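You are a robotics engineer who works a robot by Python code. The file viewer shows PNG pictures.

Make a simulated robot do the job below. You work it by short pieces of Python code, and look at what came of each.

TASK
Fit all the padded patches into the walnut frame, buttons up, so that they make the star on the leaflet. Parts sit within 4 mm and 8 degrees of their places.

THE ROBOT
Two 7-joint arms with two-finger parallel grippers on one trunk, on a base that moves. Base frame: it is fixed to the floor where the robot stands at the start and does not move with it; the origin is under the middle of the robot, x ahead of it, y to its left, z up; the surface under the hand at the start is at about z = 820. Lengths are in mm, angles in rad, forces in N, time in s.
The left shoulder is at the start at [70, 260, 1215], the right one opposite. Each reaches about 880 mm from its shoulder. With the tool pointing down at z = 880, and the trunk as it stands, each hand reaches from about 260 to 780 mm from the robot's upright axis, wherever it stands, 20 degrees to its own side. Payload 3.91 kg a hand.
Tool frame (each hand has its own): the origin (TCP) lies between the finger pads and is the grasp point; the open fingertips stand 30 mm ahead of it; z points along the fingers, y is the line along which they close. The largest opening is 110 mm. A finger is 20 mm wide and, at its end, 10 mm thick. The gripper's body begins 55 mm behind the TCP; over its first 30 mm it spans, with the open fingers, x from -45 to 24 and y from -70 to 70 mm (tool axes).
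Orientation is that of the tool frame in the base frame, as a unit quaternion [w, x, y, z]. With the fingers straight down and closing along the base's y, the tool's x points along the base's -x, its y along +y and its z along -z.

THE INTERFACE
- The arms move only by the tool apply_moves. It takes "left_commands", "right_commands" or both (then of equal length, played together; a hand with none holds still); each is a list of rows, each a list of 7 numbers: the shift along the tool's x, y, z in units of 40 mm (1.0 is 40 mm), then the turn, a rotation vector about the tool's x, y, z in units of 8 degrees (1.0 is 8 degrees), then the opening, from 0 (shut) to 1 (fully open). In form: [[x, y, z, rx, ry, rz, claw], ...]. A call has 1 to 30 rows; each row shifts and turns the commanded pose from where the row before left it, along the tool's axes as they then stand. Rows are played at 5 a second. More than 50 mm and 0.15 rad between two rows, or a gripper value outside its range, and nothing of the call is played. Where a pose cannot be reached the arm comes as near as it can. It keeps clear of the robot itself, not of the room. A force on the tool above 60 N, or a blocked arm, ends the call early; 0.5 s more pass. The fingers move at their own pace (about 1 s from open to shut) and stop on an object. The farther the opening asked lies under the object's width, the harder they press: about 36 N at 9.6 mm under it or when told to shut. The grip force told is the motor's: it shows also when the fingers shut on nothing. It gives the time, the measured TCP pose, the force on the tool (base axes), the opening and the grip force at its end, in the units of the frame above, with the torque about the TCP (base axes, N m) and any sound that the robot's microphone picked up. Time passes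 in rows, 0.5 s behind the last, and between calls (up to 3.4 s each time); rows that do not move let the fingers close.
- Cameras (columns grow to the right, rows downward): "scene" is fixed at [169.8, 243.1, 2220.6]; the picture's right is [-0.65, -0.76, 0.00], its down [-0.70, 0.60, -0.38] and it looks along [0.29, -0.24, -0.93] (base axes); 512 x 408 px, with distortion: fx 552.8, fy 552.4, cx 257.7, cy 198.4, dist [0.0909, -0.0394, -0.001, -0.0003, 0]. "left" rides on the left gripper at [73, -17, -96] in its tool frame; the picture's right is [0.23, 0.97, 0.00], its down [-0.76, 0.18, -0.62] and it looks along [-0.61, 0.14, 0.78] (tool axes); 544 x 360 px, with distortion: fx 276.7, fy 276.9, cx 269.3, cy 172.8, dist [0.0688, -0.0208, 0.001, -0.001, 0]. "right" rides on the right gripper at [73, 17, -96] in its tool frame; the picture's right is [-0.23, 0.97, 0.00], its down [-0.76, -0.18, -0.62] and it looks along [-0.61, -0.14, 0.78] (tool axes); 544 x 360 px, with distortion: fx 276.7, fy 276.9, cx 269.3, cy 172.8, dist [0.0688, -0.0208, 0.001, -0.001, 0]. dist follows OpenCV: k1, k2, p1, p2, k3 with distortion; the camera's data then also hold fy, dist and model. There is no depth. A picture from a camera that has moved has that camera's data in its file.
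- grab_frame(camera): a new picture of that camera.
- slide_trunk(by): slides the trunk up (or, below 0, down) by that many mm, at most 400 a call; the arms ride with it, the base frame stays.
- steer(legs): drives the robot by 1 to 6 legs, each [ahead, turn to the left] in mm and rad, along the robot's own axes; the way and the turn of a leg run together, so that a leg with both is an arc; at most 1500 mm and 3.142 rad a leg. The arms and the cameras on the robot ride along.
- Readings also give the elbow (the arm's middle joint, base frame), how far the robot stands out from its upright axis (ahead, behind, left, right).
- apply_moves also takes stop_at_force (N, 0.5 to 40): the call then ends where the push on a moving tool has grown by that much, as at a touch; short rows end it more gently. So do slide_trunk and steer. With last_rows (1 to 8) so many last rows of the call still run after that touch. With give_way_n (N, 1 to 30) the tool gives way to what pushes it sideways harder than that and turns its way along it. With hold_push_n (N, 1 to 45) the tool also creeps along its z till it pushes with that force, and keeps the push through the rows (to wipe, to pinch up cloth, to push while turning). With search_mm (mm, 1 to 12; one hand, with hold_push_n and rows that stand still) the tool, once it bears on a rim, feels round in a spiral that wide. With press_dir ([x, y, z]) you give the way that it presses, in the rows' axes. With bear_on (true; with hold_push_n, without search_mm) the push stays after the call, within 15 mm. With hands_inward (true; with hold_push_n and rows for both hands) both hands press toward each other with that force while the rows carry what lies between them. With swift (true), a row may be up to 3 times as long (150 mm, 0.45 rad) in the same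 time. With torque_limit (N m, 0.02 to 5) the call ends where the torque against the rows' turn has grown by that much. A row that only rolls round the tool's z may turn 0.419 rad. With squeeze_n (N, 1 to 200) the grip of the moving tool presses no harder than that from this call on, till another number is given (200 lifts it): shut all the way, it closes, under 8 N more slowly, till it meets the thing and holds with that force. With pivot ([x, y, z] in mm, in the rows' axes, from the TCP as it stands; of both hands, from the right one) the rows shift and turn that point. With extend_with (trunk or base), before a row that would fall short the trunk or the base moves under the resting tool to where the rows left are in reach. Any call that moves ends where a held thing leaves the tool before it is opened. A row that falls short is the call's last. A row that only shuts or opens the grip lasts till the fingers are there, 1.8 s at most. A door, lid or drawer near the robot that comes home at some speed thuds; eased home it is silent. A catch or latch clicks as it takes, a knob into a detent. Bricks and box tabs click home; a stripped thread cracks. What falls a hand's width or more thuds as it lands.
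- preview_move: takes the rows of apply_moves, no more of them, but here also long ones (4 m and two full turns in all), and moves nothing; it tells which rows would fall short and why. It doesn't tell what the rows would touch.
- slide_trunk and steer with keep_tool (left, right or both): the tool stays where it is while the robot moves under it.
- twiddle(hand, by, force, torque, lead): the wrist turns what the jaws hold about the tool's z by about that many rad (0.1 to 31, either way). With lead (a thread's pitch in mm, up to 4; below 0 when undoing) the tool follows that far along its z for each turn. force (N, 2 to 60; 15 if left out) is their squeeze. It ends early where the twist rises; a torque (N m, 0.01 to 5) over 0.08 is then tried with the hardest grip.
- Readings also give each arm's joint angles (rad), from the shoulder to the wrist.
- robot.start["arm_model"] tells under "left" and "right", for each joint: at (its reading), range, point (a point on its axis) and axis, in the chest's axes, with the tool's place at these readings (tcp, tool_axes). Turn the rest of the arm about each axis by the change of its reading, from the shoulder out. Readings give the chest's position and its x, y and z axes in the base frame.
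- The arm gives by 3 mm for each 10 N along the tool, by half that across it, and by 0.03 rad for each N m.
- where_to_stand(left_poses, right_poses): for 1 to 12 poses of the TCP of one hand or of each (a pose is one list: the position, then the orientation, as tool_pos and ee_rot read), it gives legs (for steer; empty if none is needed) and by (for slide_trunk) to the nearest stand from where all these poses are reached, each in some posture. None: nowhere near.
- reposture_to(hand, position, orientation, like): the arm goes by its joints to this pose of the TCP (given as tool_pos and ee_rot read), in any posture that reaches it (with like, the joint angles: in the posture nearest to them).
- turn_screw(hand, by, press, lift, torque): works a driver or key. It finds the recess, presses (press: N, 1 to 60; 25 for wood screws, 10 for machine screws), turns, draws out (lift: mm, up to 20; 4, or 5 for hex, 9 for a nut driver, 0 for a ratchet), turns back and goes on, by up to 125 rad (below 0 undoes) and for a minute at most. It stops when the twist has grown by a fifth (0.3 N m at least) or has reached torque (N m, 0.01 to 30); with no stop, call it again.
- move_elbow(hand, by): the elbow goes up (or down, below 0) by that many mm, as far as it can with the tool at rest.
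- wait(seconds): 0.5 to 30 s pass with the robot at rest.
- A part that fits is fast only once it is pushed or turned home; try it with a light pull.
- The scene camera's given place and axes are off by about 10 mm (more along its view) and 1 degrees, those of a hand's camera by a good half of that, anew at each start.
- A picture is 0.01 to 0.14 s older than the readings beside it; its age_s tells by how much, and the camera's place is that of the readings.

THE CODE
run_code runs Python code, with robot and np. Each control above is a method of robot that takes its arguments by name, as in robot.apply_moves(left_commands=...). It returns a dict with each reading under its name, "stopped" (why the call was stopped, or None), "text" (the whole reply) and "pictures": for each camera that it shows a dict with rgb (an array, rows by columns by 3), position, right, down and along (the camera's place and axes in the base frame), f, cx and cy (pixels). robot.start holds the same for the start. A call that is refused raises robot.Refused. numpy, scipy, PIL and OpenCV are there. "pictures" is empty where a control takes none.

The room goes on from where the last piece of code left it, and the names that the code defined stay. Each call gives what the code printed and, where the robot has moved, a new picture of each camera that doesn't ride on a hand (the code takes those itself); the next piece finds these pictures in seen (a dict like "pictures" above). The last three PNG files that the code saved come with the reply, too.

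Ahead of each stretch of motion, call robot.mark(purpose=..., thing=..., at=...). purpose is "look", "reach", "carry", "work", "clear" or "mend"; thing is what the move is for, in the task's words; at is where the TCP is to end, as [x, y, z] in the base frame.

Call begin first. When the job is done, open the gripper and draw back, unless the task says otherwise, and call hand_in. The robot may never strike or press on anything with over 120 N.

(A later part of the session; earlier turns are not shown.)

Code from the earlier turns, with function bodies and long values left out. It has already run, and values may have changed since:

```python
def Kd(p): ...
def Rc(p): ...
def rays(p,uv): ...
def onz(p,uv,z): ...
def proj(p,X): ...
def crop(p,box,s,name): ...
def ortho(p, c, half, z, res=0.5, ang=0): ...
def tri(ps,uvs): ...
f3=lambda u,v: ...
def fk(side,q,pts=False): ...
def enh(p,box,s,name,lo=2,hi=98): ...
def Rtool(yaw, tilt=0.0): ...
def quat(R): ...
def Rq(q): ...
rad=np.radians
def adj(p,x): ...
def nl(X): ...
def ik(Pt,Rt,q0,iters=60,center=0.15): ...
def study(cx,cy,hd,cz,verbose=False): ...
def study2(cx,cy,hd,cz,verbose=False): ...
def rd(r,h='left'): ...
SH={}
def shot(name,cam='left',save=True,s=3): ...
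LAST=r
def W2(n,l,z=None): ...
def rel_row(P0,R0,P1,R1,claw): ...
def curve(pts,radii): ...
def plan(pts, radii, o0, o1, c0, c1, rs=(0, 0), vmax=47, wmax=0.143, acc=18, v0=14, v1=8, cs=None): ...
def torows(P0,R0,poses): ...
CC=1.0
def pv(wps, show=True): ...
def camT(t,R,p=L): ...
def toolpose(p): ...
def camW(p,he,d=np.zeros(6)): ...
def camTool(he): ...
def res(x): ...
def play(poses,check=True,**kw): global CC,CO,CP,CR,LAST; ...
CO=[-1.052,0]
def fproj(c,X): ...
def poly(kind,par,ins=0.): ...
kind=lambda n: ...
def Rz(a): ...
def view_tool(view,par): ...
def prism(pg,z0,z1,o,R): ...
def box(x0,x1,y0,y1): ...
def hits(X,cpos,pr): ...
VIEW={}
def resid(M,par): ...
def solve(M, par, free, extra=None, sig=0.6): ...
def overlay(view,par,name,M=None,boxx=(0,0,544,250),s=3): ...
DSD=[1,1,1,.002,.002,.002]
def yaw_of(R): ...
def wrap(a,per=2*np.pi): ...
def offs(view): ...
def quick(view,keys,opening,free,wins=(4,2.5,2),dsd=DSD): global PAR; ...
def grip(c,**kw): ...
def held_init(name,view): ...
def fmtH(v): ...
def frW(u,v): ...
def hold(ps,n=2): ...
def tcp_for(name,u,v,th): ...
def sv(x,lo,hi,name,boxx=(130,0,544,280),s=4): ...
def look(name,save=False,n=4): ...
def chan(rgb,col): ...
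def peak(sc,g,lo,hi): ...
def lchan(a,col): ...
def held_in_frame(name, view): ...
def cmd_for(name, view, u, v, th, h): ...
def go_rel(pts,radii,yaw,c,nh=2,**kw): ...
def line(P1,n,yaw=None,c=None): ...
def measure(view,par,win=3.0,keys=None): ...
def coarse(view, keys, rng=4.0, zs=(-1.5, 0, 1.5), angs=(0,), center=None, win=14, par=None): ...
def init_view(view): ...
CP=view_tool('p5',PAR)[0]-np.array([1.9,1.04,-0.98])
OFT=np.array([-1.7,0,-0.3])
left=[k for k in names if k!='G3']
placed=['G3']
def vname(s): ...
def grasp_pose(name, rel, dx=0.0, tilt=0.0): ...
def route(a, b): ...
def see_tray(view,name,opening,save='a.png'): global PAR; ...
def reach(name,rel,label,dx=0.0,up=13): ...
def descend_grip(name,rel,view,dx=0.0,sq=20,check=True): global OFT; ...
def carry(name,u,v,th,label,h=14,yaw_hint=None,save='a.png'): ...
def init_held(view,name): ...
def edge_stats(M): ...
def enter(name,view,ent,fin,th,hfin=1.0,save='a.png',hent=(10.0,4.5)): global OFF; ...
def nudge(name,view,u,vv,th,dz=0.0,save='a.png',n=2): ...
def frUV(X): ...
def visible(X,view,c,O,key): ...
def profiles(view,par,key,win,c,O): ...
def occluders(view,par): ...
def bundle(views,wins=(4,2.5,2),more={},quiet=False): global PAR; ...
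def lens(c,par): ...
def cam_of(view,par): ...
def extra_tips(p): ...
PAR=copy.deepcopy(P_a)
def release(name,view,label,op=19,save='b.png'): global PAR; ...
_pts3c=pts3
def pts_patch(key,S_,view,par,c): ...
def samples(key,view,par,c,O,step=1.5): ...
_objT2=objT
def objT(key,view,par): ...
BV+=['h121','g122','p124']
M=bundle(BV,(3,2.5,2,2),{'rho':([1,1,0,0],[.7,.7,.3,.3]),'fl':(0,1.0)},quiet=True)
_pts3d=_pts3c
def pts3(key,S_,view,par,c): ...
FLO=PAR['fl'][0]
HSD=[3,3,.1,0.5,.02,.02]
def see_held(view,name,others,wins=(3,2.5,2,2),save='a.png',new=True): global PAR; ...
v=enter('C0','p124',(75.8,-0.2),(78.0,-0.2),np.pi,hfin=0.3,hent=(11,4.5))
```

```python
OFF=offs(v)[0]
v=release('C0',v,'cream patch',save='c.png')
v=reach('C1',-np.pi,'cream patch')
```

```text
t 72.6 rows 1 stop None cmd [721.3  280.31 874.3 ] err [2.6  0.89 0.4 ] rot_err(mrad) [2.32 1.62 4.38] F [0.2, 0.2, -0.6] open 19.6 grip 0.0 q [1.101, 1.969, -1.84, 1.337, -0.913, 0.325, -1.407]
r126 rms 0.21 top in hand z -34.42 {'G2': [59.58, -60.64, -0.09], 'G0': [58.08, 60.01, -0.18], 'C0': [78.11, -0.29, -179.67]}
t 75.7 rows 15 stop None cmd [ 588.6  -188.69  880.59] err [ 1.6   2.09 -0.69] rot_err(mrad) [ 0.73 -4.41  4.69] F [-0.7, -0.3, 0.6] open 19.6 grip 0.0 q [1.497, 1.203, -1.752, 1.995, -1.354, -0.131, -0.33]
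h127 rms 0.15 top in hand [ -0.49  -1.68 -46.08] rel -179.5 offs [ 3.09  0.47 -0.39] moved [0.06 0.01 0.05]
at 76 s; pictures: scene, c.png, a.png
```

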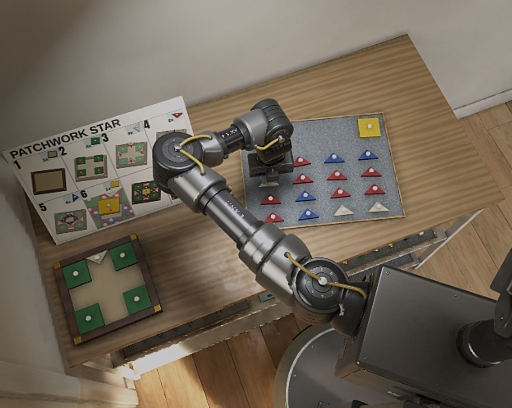

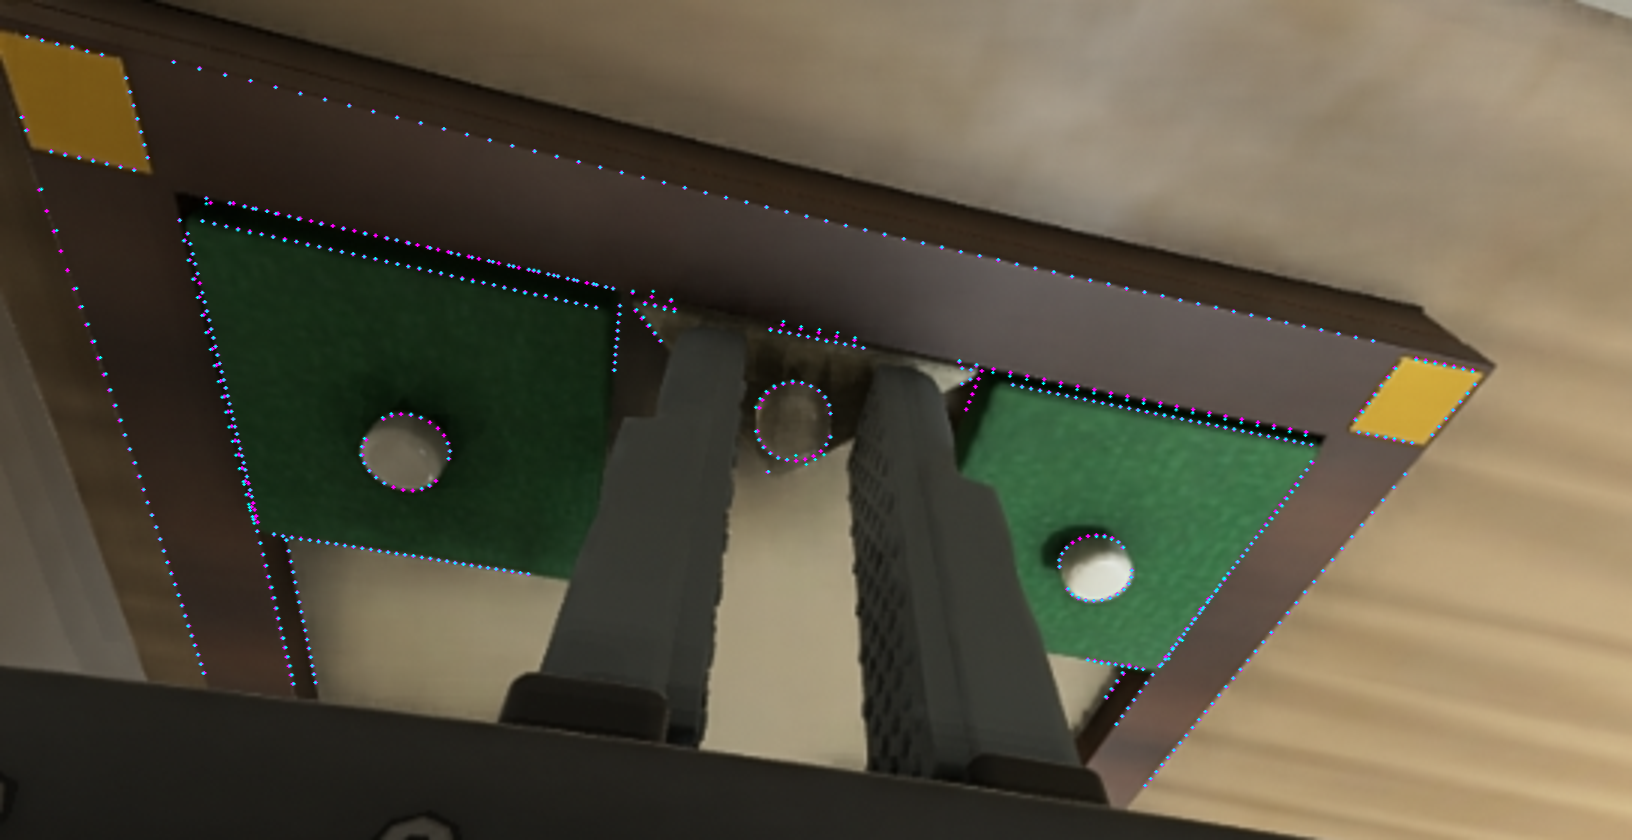

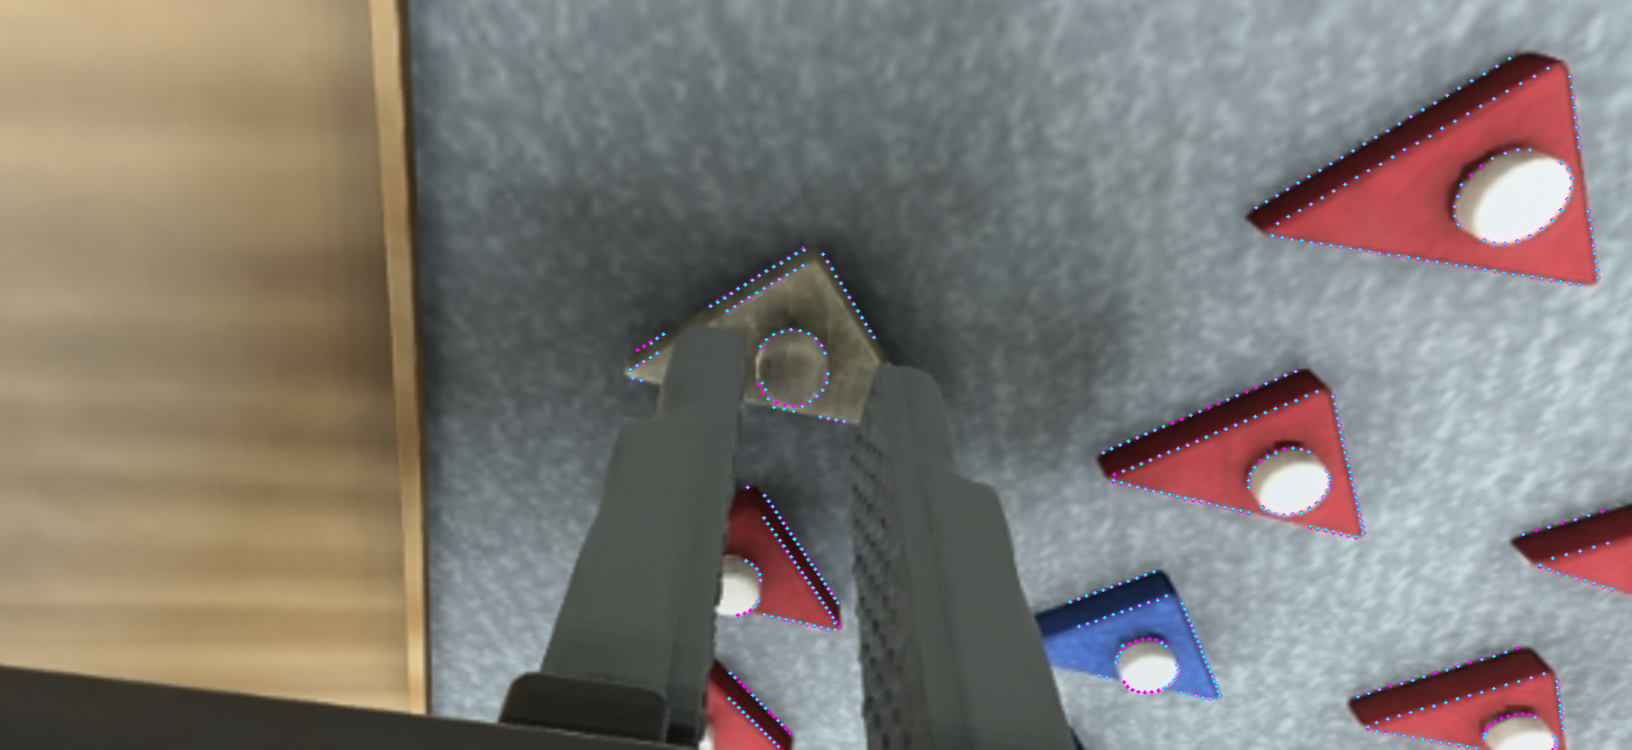

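```python
descend_grip('C1',-np.pi,v,dx=-3.0)
v=carry('C1',-75,0.1,0,'cream patch',yaw_hint=rad(-200))
overlay(v,PAR,'c.png',None,(190,40,360,190),8)
```

```text
t 76.7 rows 3 stop None cmd [ 587.71 -185.98  867.91] err [2.69 1.48 0.99] rot_err(mrad) [ 0.71 -4.41  5.4 ] F [0.2, -0.1, -0.5] open 19.6 grip 0.0 q [1.543, 1.201, -1.843, 1.995, -1.3, -0.134, -0.342]
g128 rms 0.17 top in hand [ -2.2    0.14 -33.21] rel -179.8 offs [ 3.68  0.25 -0.59] moved [-0.01  0.05 -0.18]
t 77.7 rows 1 stop None cmd [ 587.71 -185.98  867.91] err [2.79 1.38 1.09] rot_err(mrad) [-1.2  -3.82  7.31] F [-0.4, -0.1, 0.7] open 10.3 grip 19.3 q [1.543, 1.201, -1.843, 1.993, -1.3, -0.134, -0.344]
c129 rms 0.17 H [ -2.06   0.17 179.93 -33.47   0.58  -1.2 ]
t 81.2 rows 17 stop None cmd [574.3  333.12 886.68] err [-0.    1.88 -0.28] rot_err(mrad) [ 0.95 -6.25  8.66] F [0.0, -0.2, -0.5] open 10.4 grip 17.4 q [1.299, 2.396, -1.923, 1.759, -1.002, 0.094, -1.499]
p130 rms 0.29 H [ -0.93  -0.86 179.56 -34.05   1.85  -1.34] | in frame [-76.03   1.22] th -0.17 h 11.30 [10.98 10.7  12.36] | d [ 2.65 -1.05 -0.01 -1.35  2.49 -1.31] offs [ 2.48  0.51 -1.73]
at 81 s; pictures: scene, b.png, a.png, c.png
```

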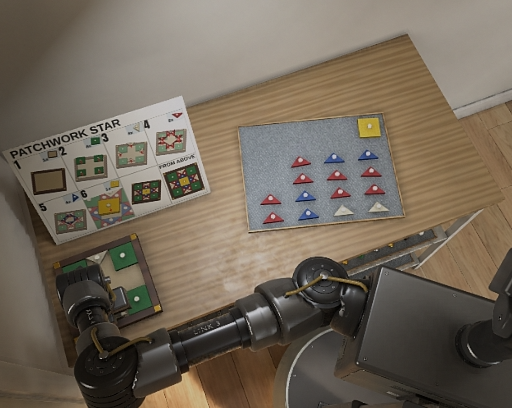

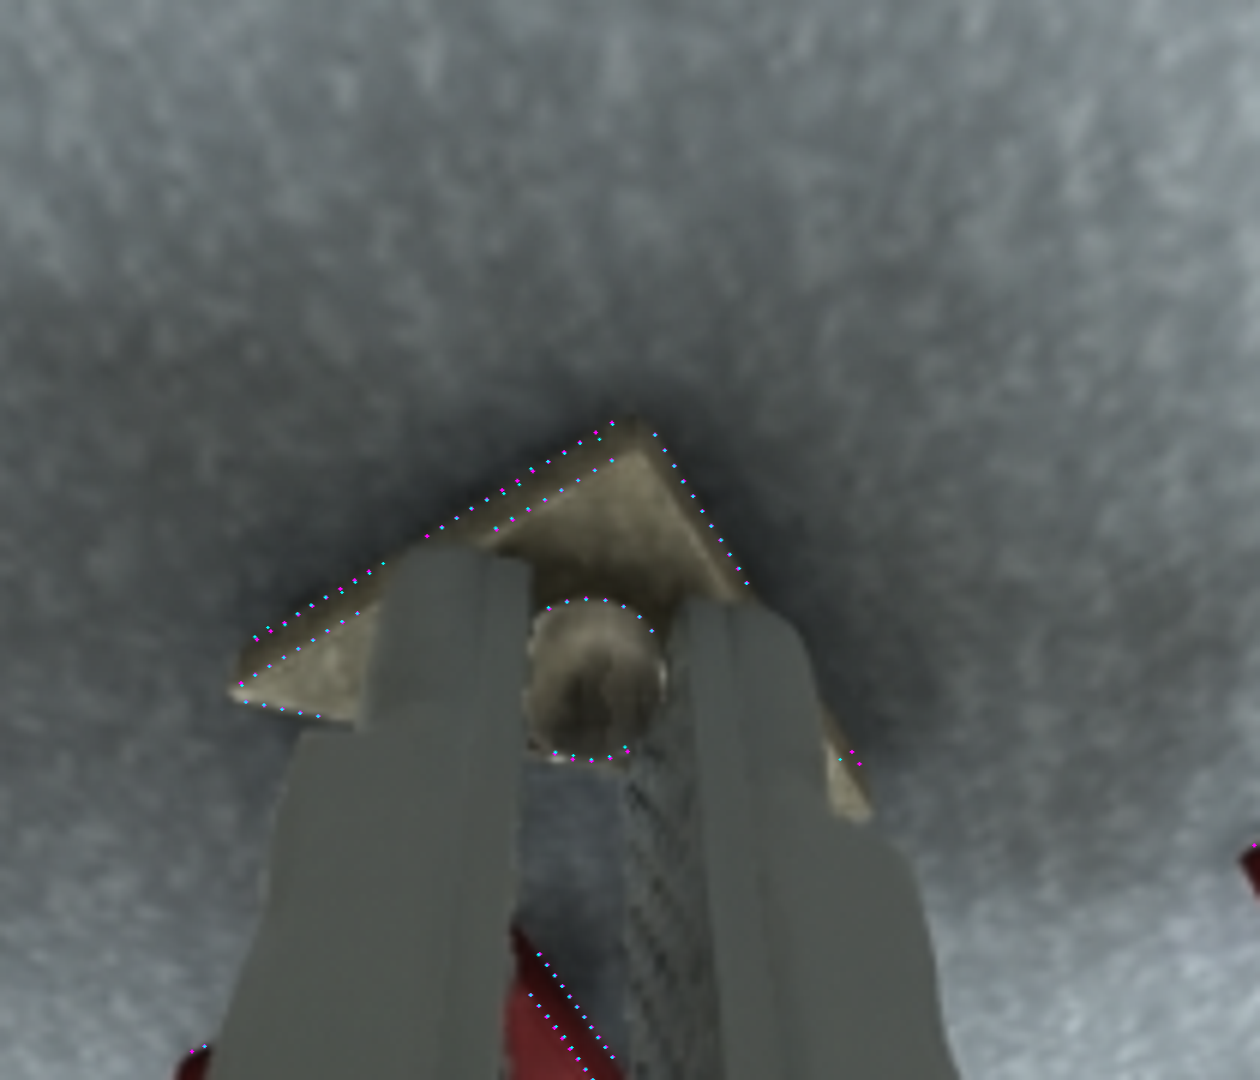

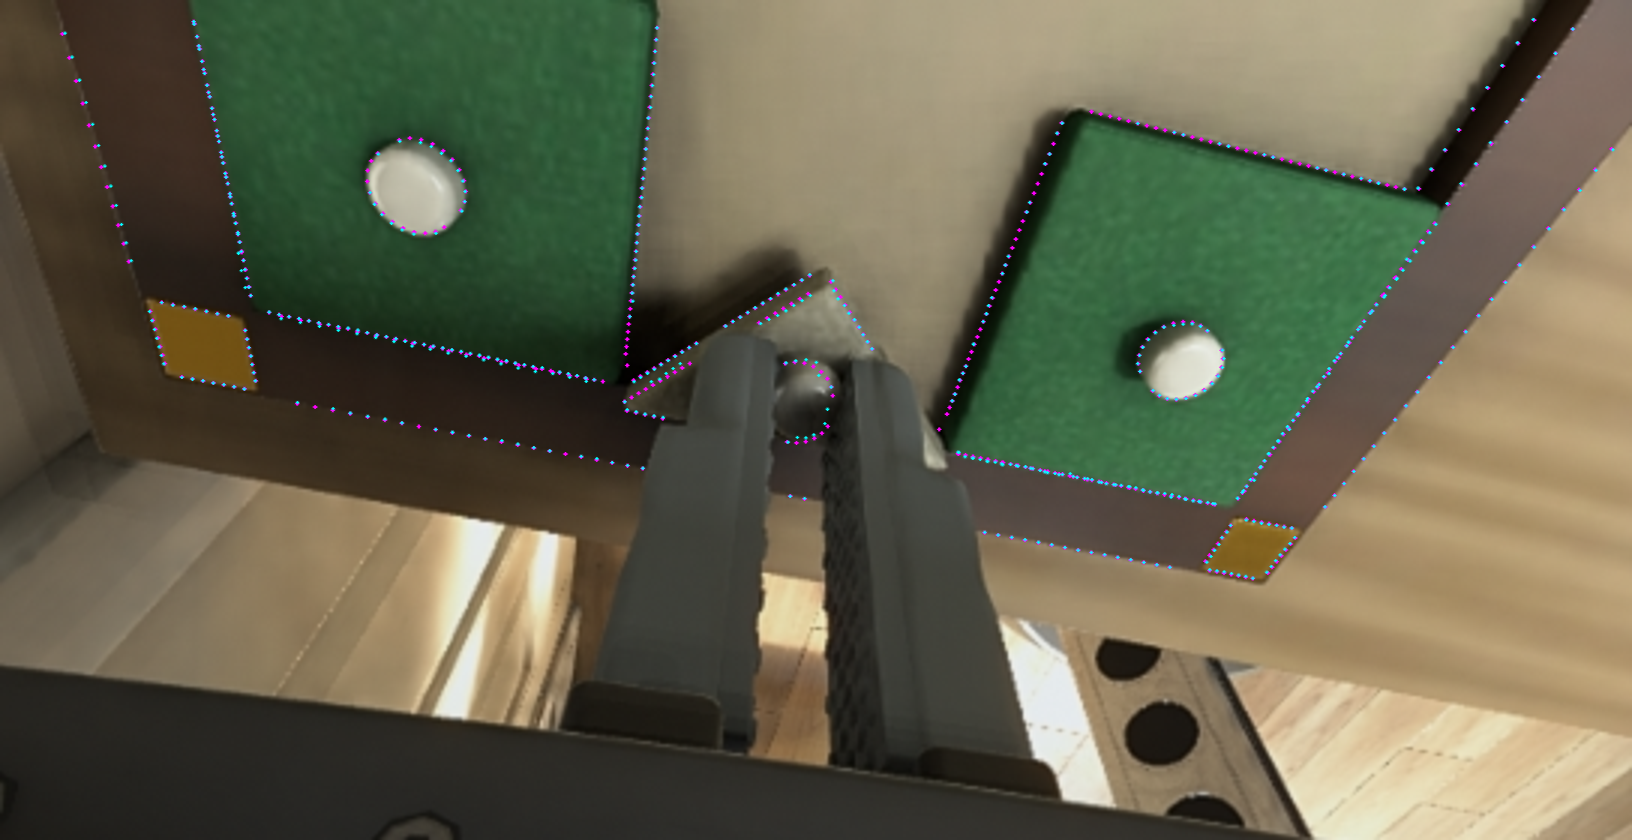

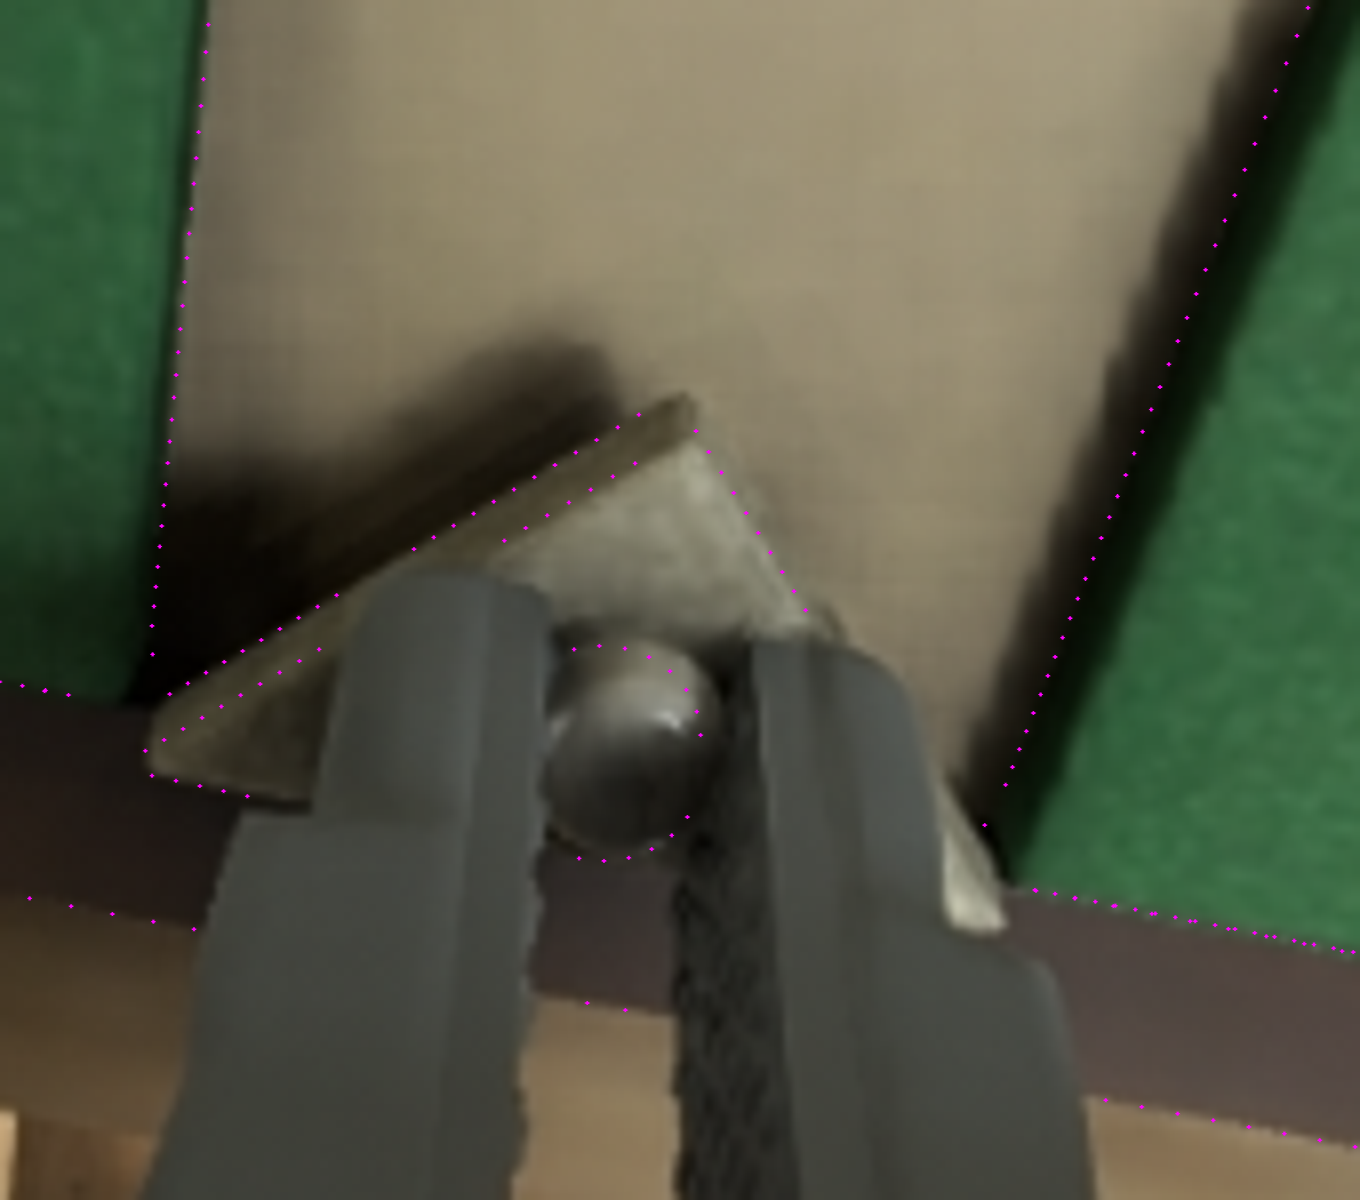

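```python
HG={'C1':np.array([-2.06,0.17,rad(179.93),-33.47,0,0])}
HSD=[0.35,0.12,.06,0.35,.012,.012]
def see_held(view,name,others,wins=(2.5,2,1.5,1.5),save='a.png',new=True):
    global PAR
    if new: look(view)
    VIEW[view]=dict(keys=['fr','cap','H:'+name]+['F:'+k for k in others],open=11.5); init_view(view)
    h0=HG[name].copy(); h0[1]=0.12; h0[2]=PAR['H:'+name][2]; h0[4:]=0; P0={k:PAR['F:'+k].copy() for k in others}
    for win in wins:
        M=measure(view,PAR,win); fr_={'d:'+view:(0,DSD),'H:'+name:(h0,HSD)}
        for m in M:
            if m[1][0]=='F': fr_[m[1]]=(P0[m[1][2:]],[.3,.3,.008])
        PAR,SD,rms=solve(M,PAR,fr_)
    uv,th,h,zc=held_in_frame(name,view)
    print(view,'rms %.2f'%rms,'H',fmtH(PAR['H:'+name]),'| in frame',uv,'th %.2f'%np.degrees(th),'h %.2f'%h,'| d',PAR['d:'+view]*[1,1,1,1e3,1e3,1e3],'offs',offs(view)[0])
    if save: overlay(view,PAR,save,M,(100,10,440,220),5)
    mv={}
    for k in others:
        if np.abs((PAR['F:'+k]-P0[k])*[1,1,25]).max()>0.35: mv[k]=(PAR['F:'+k]*[1,1,57.3]).round(2).tolist()
        else: PAR['F:'+k]=P0[k]
    if mv: print('   shifted to',mv)
    return M
def init_held(view,name):
    HG[name]=HG.get(name,PAR['H:'+name].copy()); PAR['H:'+name]=HG[name]*[1,1,1,1,0,0]
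    o,R=objT('H:'+name,view,PAR)
    g,sc=coarse(view,['H:'+name],rng=0.0,zs=(0,),angs=rad(np.arange(-12,12.1,0.5)),center=o,win=22)
    PAR['H:'+name]=PAR['H:'+name]+[0,0,g[3],0,0,0]
init_held(v,'C1'); M=see_held(v,'C1',placed,new=False)
```

```text
p130 rms 0.26 H [ -2.07   0.18 179.95 -33.44  -0.18   0.2 ] | in frame [-75.05  -0.03] th 0.23 h 11.91 | d [ 2.65 -1.05 -0.01 -1.35  2.5  -1.3 ] offs [ 2.48  0.5  -1.73]
at 81 s; pictures: a.png
```

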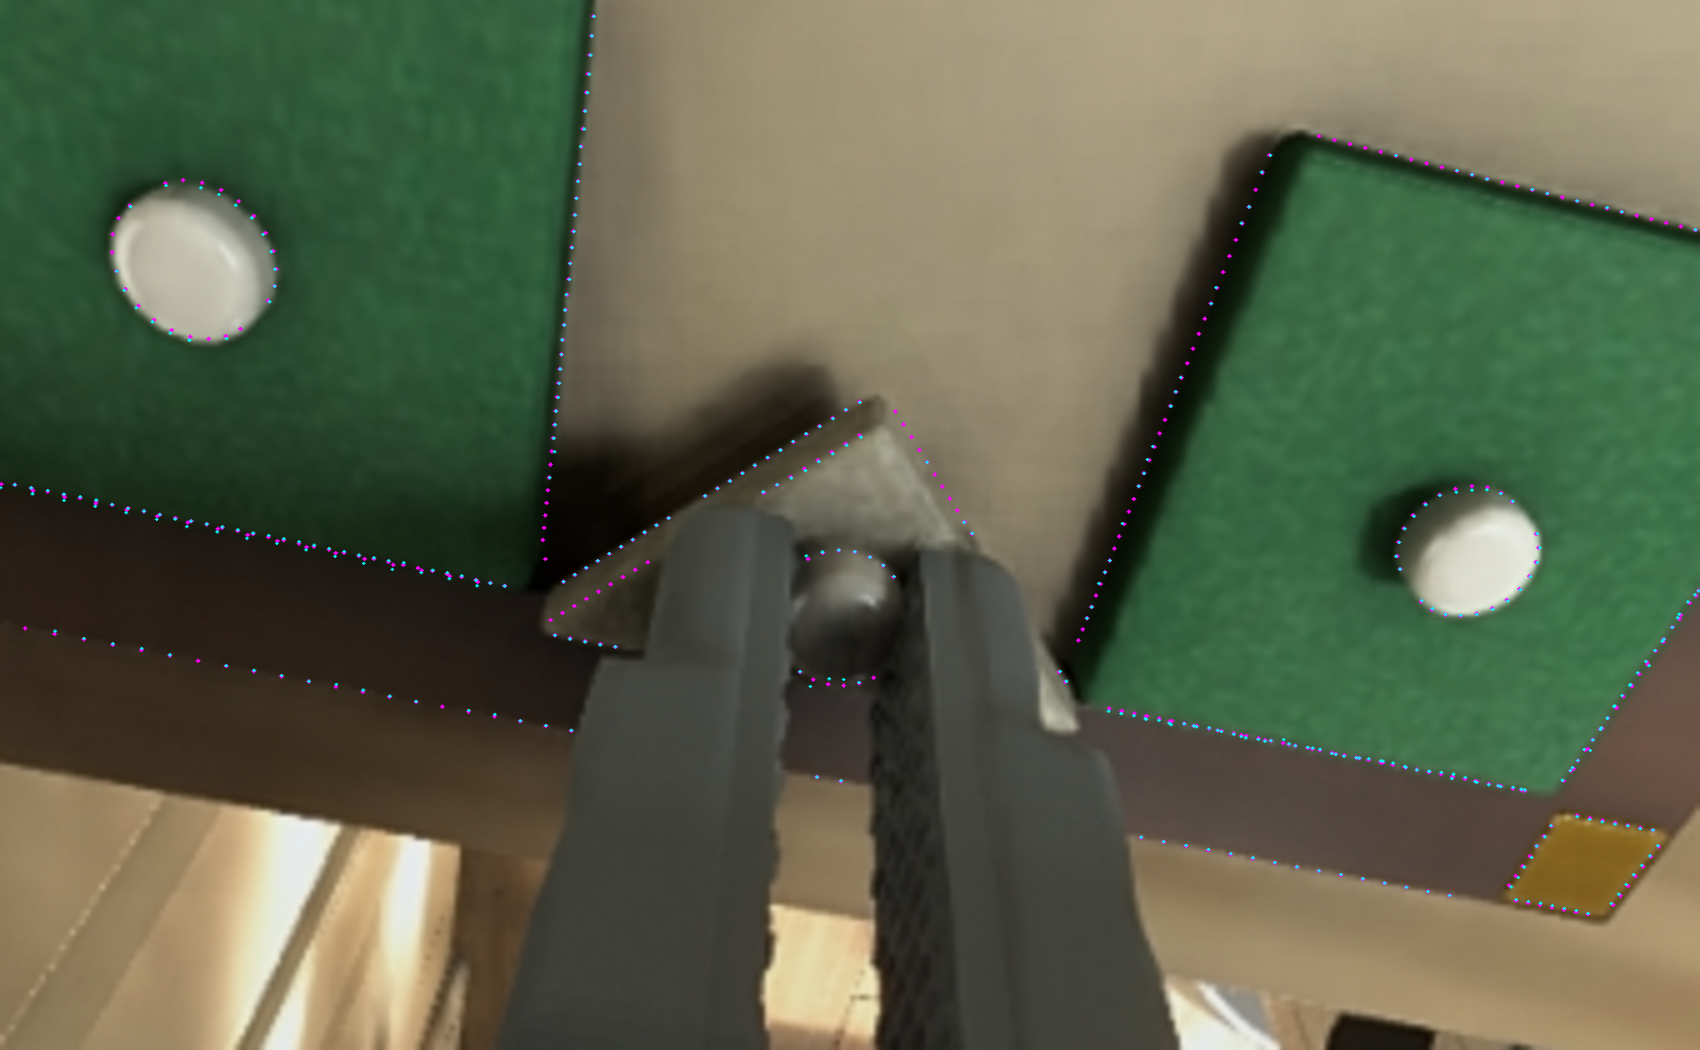

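```python
v=enter('C1',v,(-75.8,0.1),(-78.1,0.1),0,hfin=0.3,hent=(9.5,4.5))
```

```text
t 82.6 rows 6 stop None cmd [571.47 334.28 875.07] err [0.13 0.42 0.93] rot_err(mrad) [ 0.94 -6.25 10.67] F [0.2, -0.4, 0.3] open 10.4 grip 17.7 q [1.319, 2.389, -1.96, 1.751, -0.983, 0.08, -1.506]
   torque [0.03, -0.03, -0.03]
e131 rms 0.25 H [ -2.03   0.22 180.02 -33.35   0.18   0.17] | in frame [-77.47  -0.64] th 0.25 h 1.24 | d [ 2.63 -1.01  0.98  1.03  2.59 -3.01] offs [ 2.88 -0.44 -0.87]
at 83 s; pictures: scene, a.png
```

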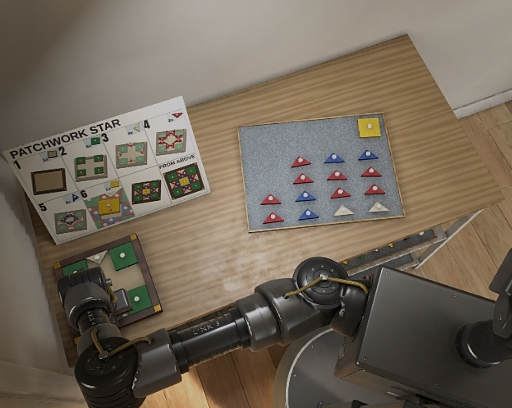

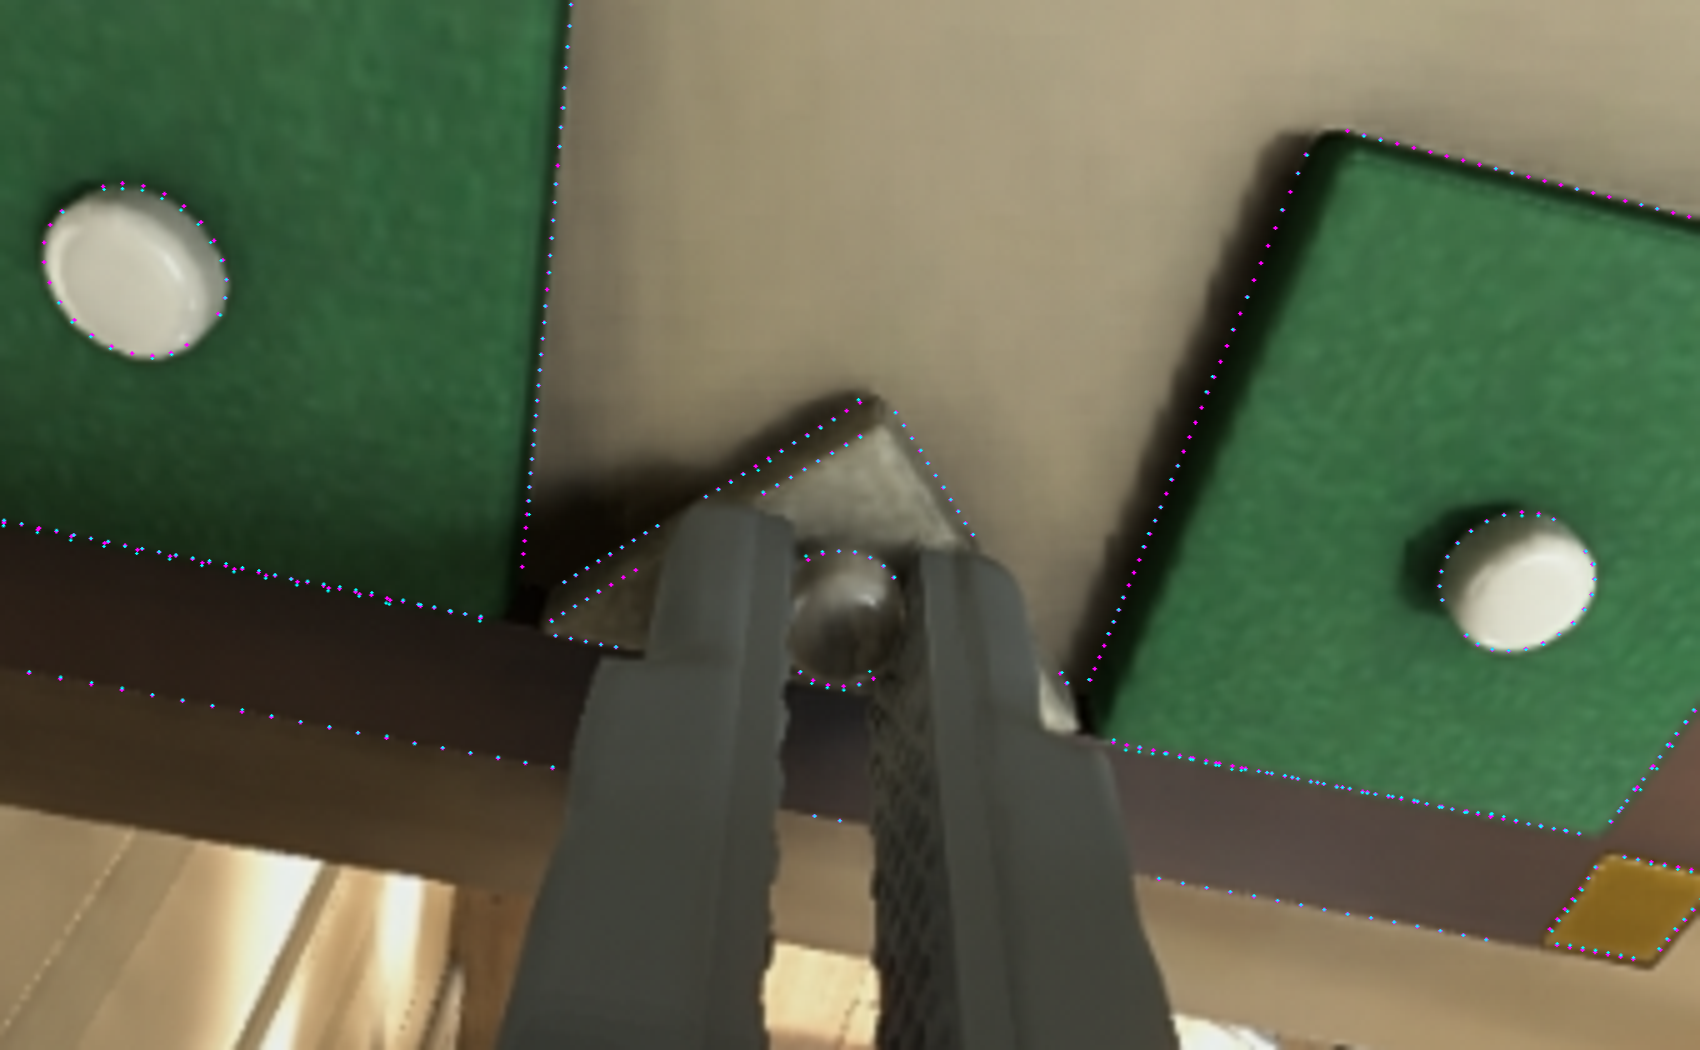

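```python
v=nudge('C1',v,-78.6,0.3,0,dz=-1.3,n=1,save=None)
OFF=offs(v)[0]
v=release('C1',v,'cream patch',save='c.png')
v=reach('C2',-np.pi/2,'cream patch')
```

```text
t 83.1 rows 2 stop None cmd [570.73 335.56 873.77] err [0.87 1.94 0.23] rot_err(mrad) [-3.94  0.7   4.82] F [0.7, -0.4, 1.2] open 10.4 grip 17.7 q [1.319, 2.388, -1.967, 1.737, -0.979, 0.096, -1.525]
   torque [-0.01, -0.01, 0.0]
n132 rms 0.28 H [ -2.05   0.21 180.15 -33.36   0.11   0.29] | in frame [-78.45   1.1 ] th -0.06 h 0.10 | d [ 2.01 -2.08  0.38 -0.14  1.43 -1.6 ] offs [ 3.42  0.48 -0.7 ]
t 83.9 rows 1 stop None cmd [570.73 335.56 873.77] err [1.07 2.84 0.83] rot_err(mrad) [-1.97  0.35  4.82] F [0.1, 0.6, 0.5] open 19.7 grip 0.1 q [1.319, 2.389, -1.967, 1.738, -0.979, 0.094, -1.524]
r133 rms 0.26 top in hand z -33.10 {'G3': [-60.53, -60.24, -0.1], 'G1': [-60.32, 60.48, -0.09], 'C1': [-78.16, 1.21, 0.33]}
t 88.2 rows 20 stop None cmd [ 396.71 -279.41  880.91] err [ 3.29  2.61 -1.01] rot_err(mrad) [ 0.08 -4.47  0.25] F [0.5, -0.4, -0.4] open 19.7 grip 0.1 q [1.641, 0.635, -1.983, 2.265, -1.251, -0.192, 2.033]
h134 rms 0.14 top in hand [  2.56  -1.02 -46.05] rel -90.2 offs [ 4.71  1.53 -0.73] moved [ 0.01 -0.03  0.22]
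at 88 s; pictures: scene, c.png, a.png
```

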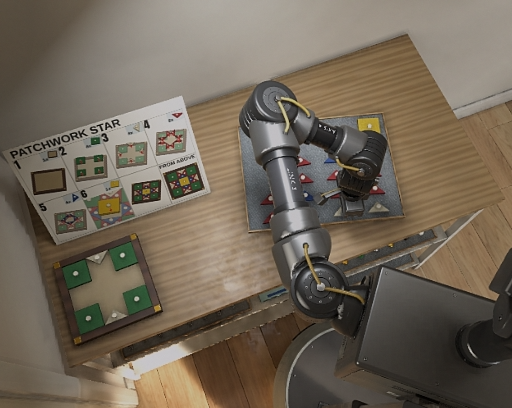

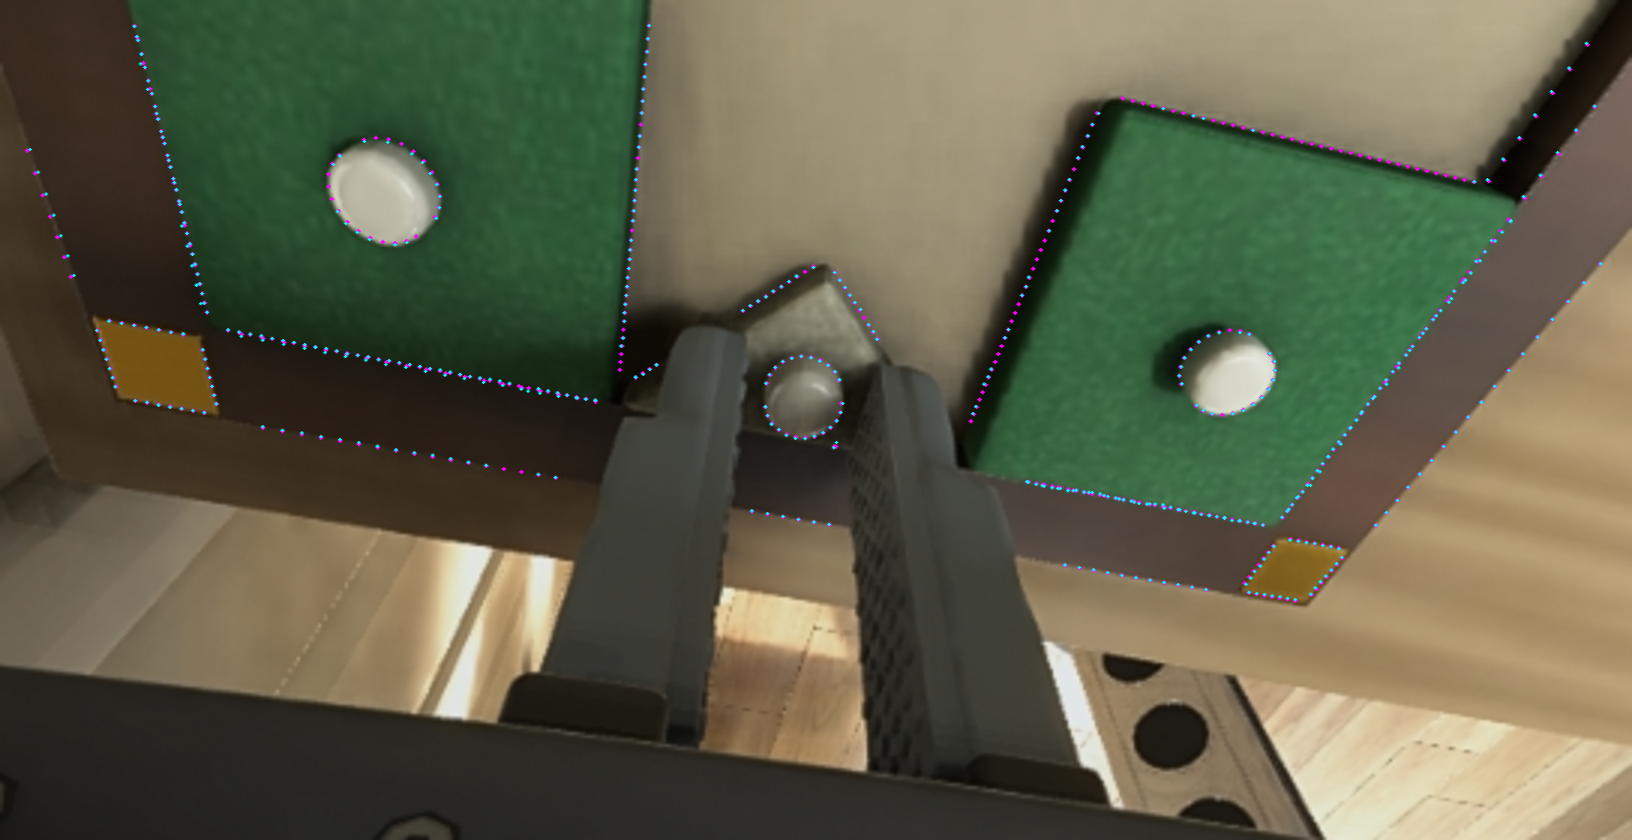

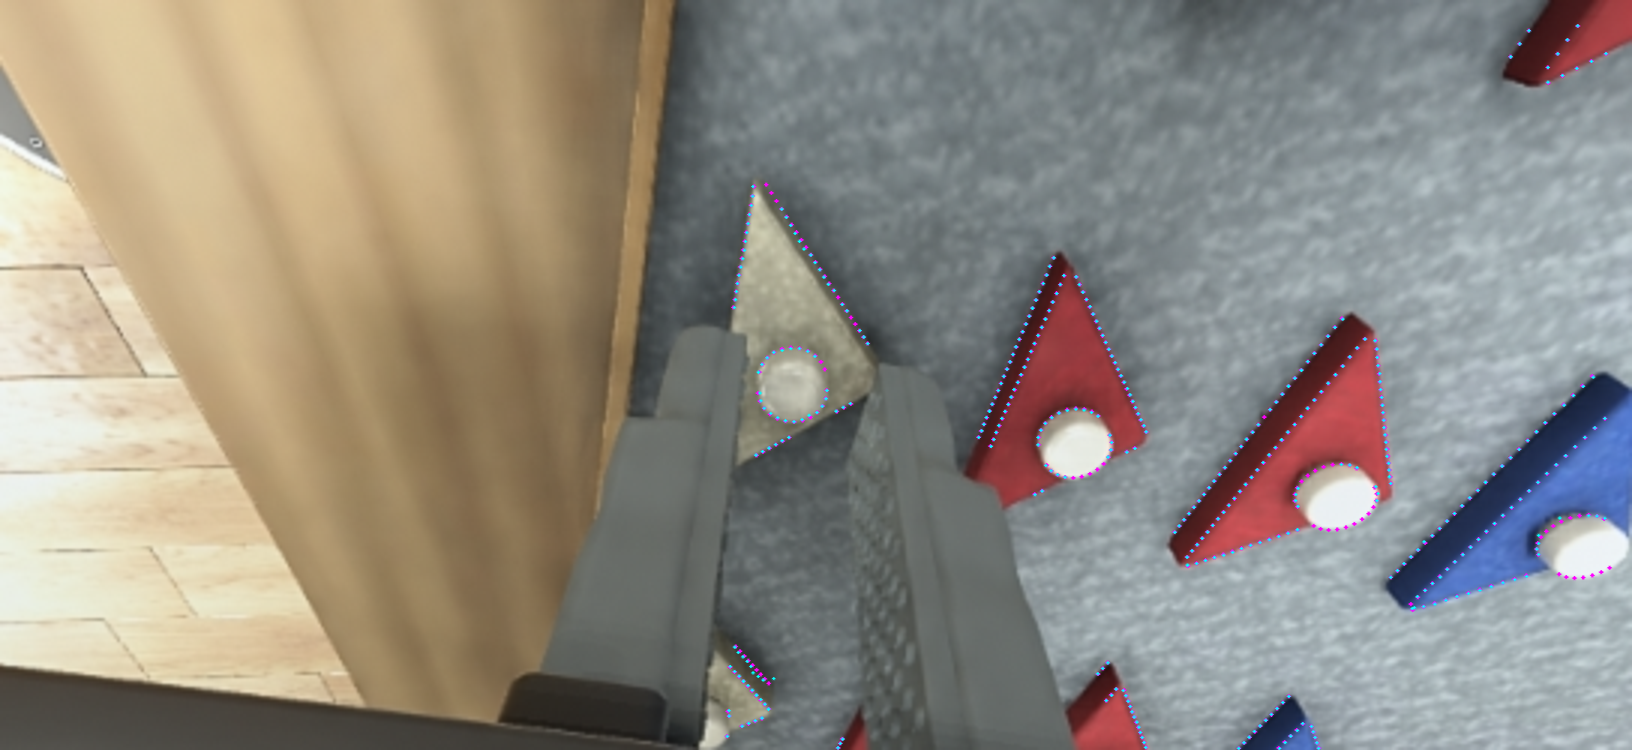

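```python
def grab(name,rel,view,dx=0.0):
    descend_grip(name,rel,view,dx=dx); HG[name]=PAR['H:'+name].copy()
_HSD=HSD
def descend_grip(name,rel,view,dx=0.0,sq=20):
    global OFT
    P1,yaw=grasp_pose(name,rel,dx); d,dy=offs(view); OFT=d.copy(); Pc=P1-d; yaw=CO[0]+wrap(yaw-dy-CO[0])
    a=np.r_[Pc[:2],CP[2]-2.5]; big=np.linalg.norm(Pc[:2]-CP[:2])>2.0
    if not big: a[2]=CP[2]-5
    ps=[(a,[yaw,CO[1]],CC),((a+Pc)/2-[0,0,0.7],[yaw,CO[1]],CC),(Pc,[yaw,CO[1]],CC)] if big else [(a,[yaw,CO[1]],CC),(Pc,[yaw,CO[1]],CC)]
    r=play(ps)
    v2=vname('g'); see_tray(v2,name,20,save=None)
    r=grip(0.0,squeeze_n=sq); assert r['left_opening']>8
    held_init(name,v2); left.remove(name); v3=vname('c'); look(v3); h0=PAR['H:'+name].copy(); h0[1]=0.12
    VIEW[v3]=dict(keys=['T:'+k for k in left]+['H:'+name],open=11.5); PAR['d:'+v3]=np.zeros(6)
    PAR['d:'+v3][:3]=view_tool(v2,PAR)[0]-toolpose(SH[v3])[0]
    M,SD,rms=quick(v3,VIEW[v3]['keys'],11.5,{'H:'+name:(h0,[1.5,.15,.06,.35,.012,.012])},wins=(4,3,2))
    print(v3,'rms %.2f'%rms,'H',fmtH(PAR['H:'+name])); overlay(v3,PAR,'b.png',M,(170,20,380,200),5)
grab('C2',-np.pi/2,v)
OFF=np.array([2.8,0.8,-1.8])
v=carry('C2',-1.1,74,-np.pi/2,'cream patch',yaw_hint=rad(-200),h=13.5)
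print(LAST['stands out'])
```

```text
t 89.2 rows 3 stop None cmd [ 394.7  -280.9   868.25] err [ 2.4  -0.5   0.65] rot_err(mrad) [-0.76 -7.17  4.65] F [0.4, 0.2, 0.4] open 19.7 grip 0.1 q [1.611, 0.621, -1.988, 2.239, -1.243, -0.216, 2.028]
g135 rms 0.16 top in hand [ -1.75  -1.   -34.35] rel -89.5 offs [ 4.31 -0.54  0.23] moved [-0.05 -0.06 -0.23]
t 90.2 rows 1 stop None cmd [ 394.7  -280.9   868.25] err [ 2.3  -0.3   0.55] rot_err(mrad) [-0.76 -7.17  4.65] F [-0.5, -0.9, 0.8] open 10.3 grip 18.5 q [1.611, 0.623, -1.986, 2.239, -1.243, -0.216, 2.026]
c136 rms 0.17 H [  0.81   0.24  89.89 -34.3   -0.13   0.06]
t 94.9 rows 22 stop None cmd [671.4  376.79 889.22] err [-1.    2.01  0.38] rot_err(mrad) [ 1.63 -2.31  4.06] F [0.2, -0.5, 1.0] open 10.3 grip 19.1 q [1.237, 2.143, -1.957, 1.26, -0.965, 0.363, -1.66]
p137 rms 0.18 H [  0.76   0.11  89.8  -34.31  -0.     0.13] | in frame [-1.93 74.44] th -89.87 h 15.66 | d [ 1.73 -1.    1.37 -1.33 -0.46 -2.18] offs [1.92 1.37 0.38]
   shifted to {'C1': [-78.57, 1.79, 0.04]}
[528.0, 284.0, 891.0, 559.0]
at 95 s; pictures: scene, b.png, a.png
```

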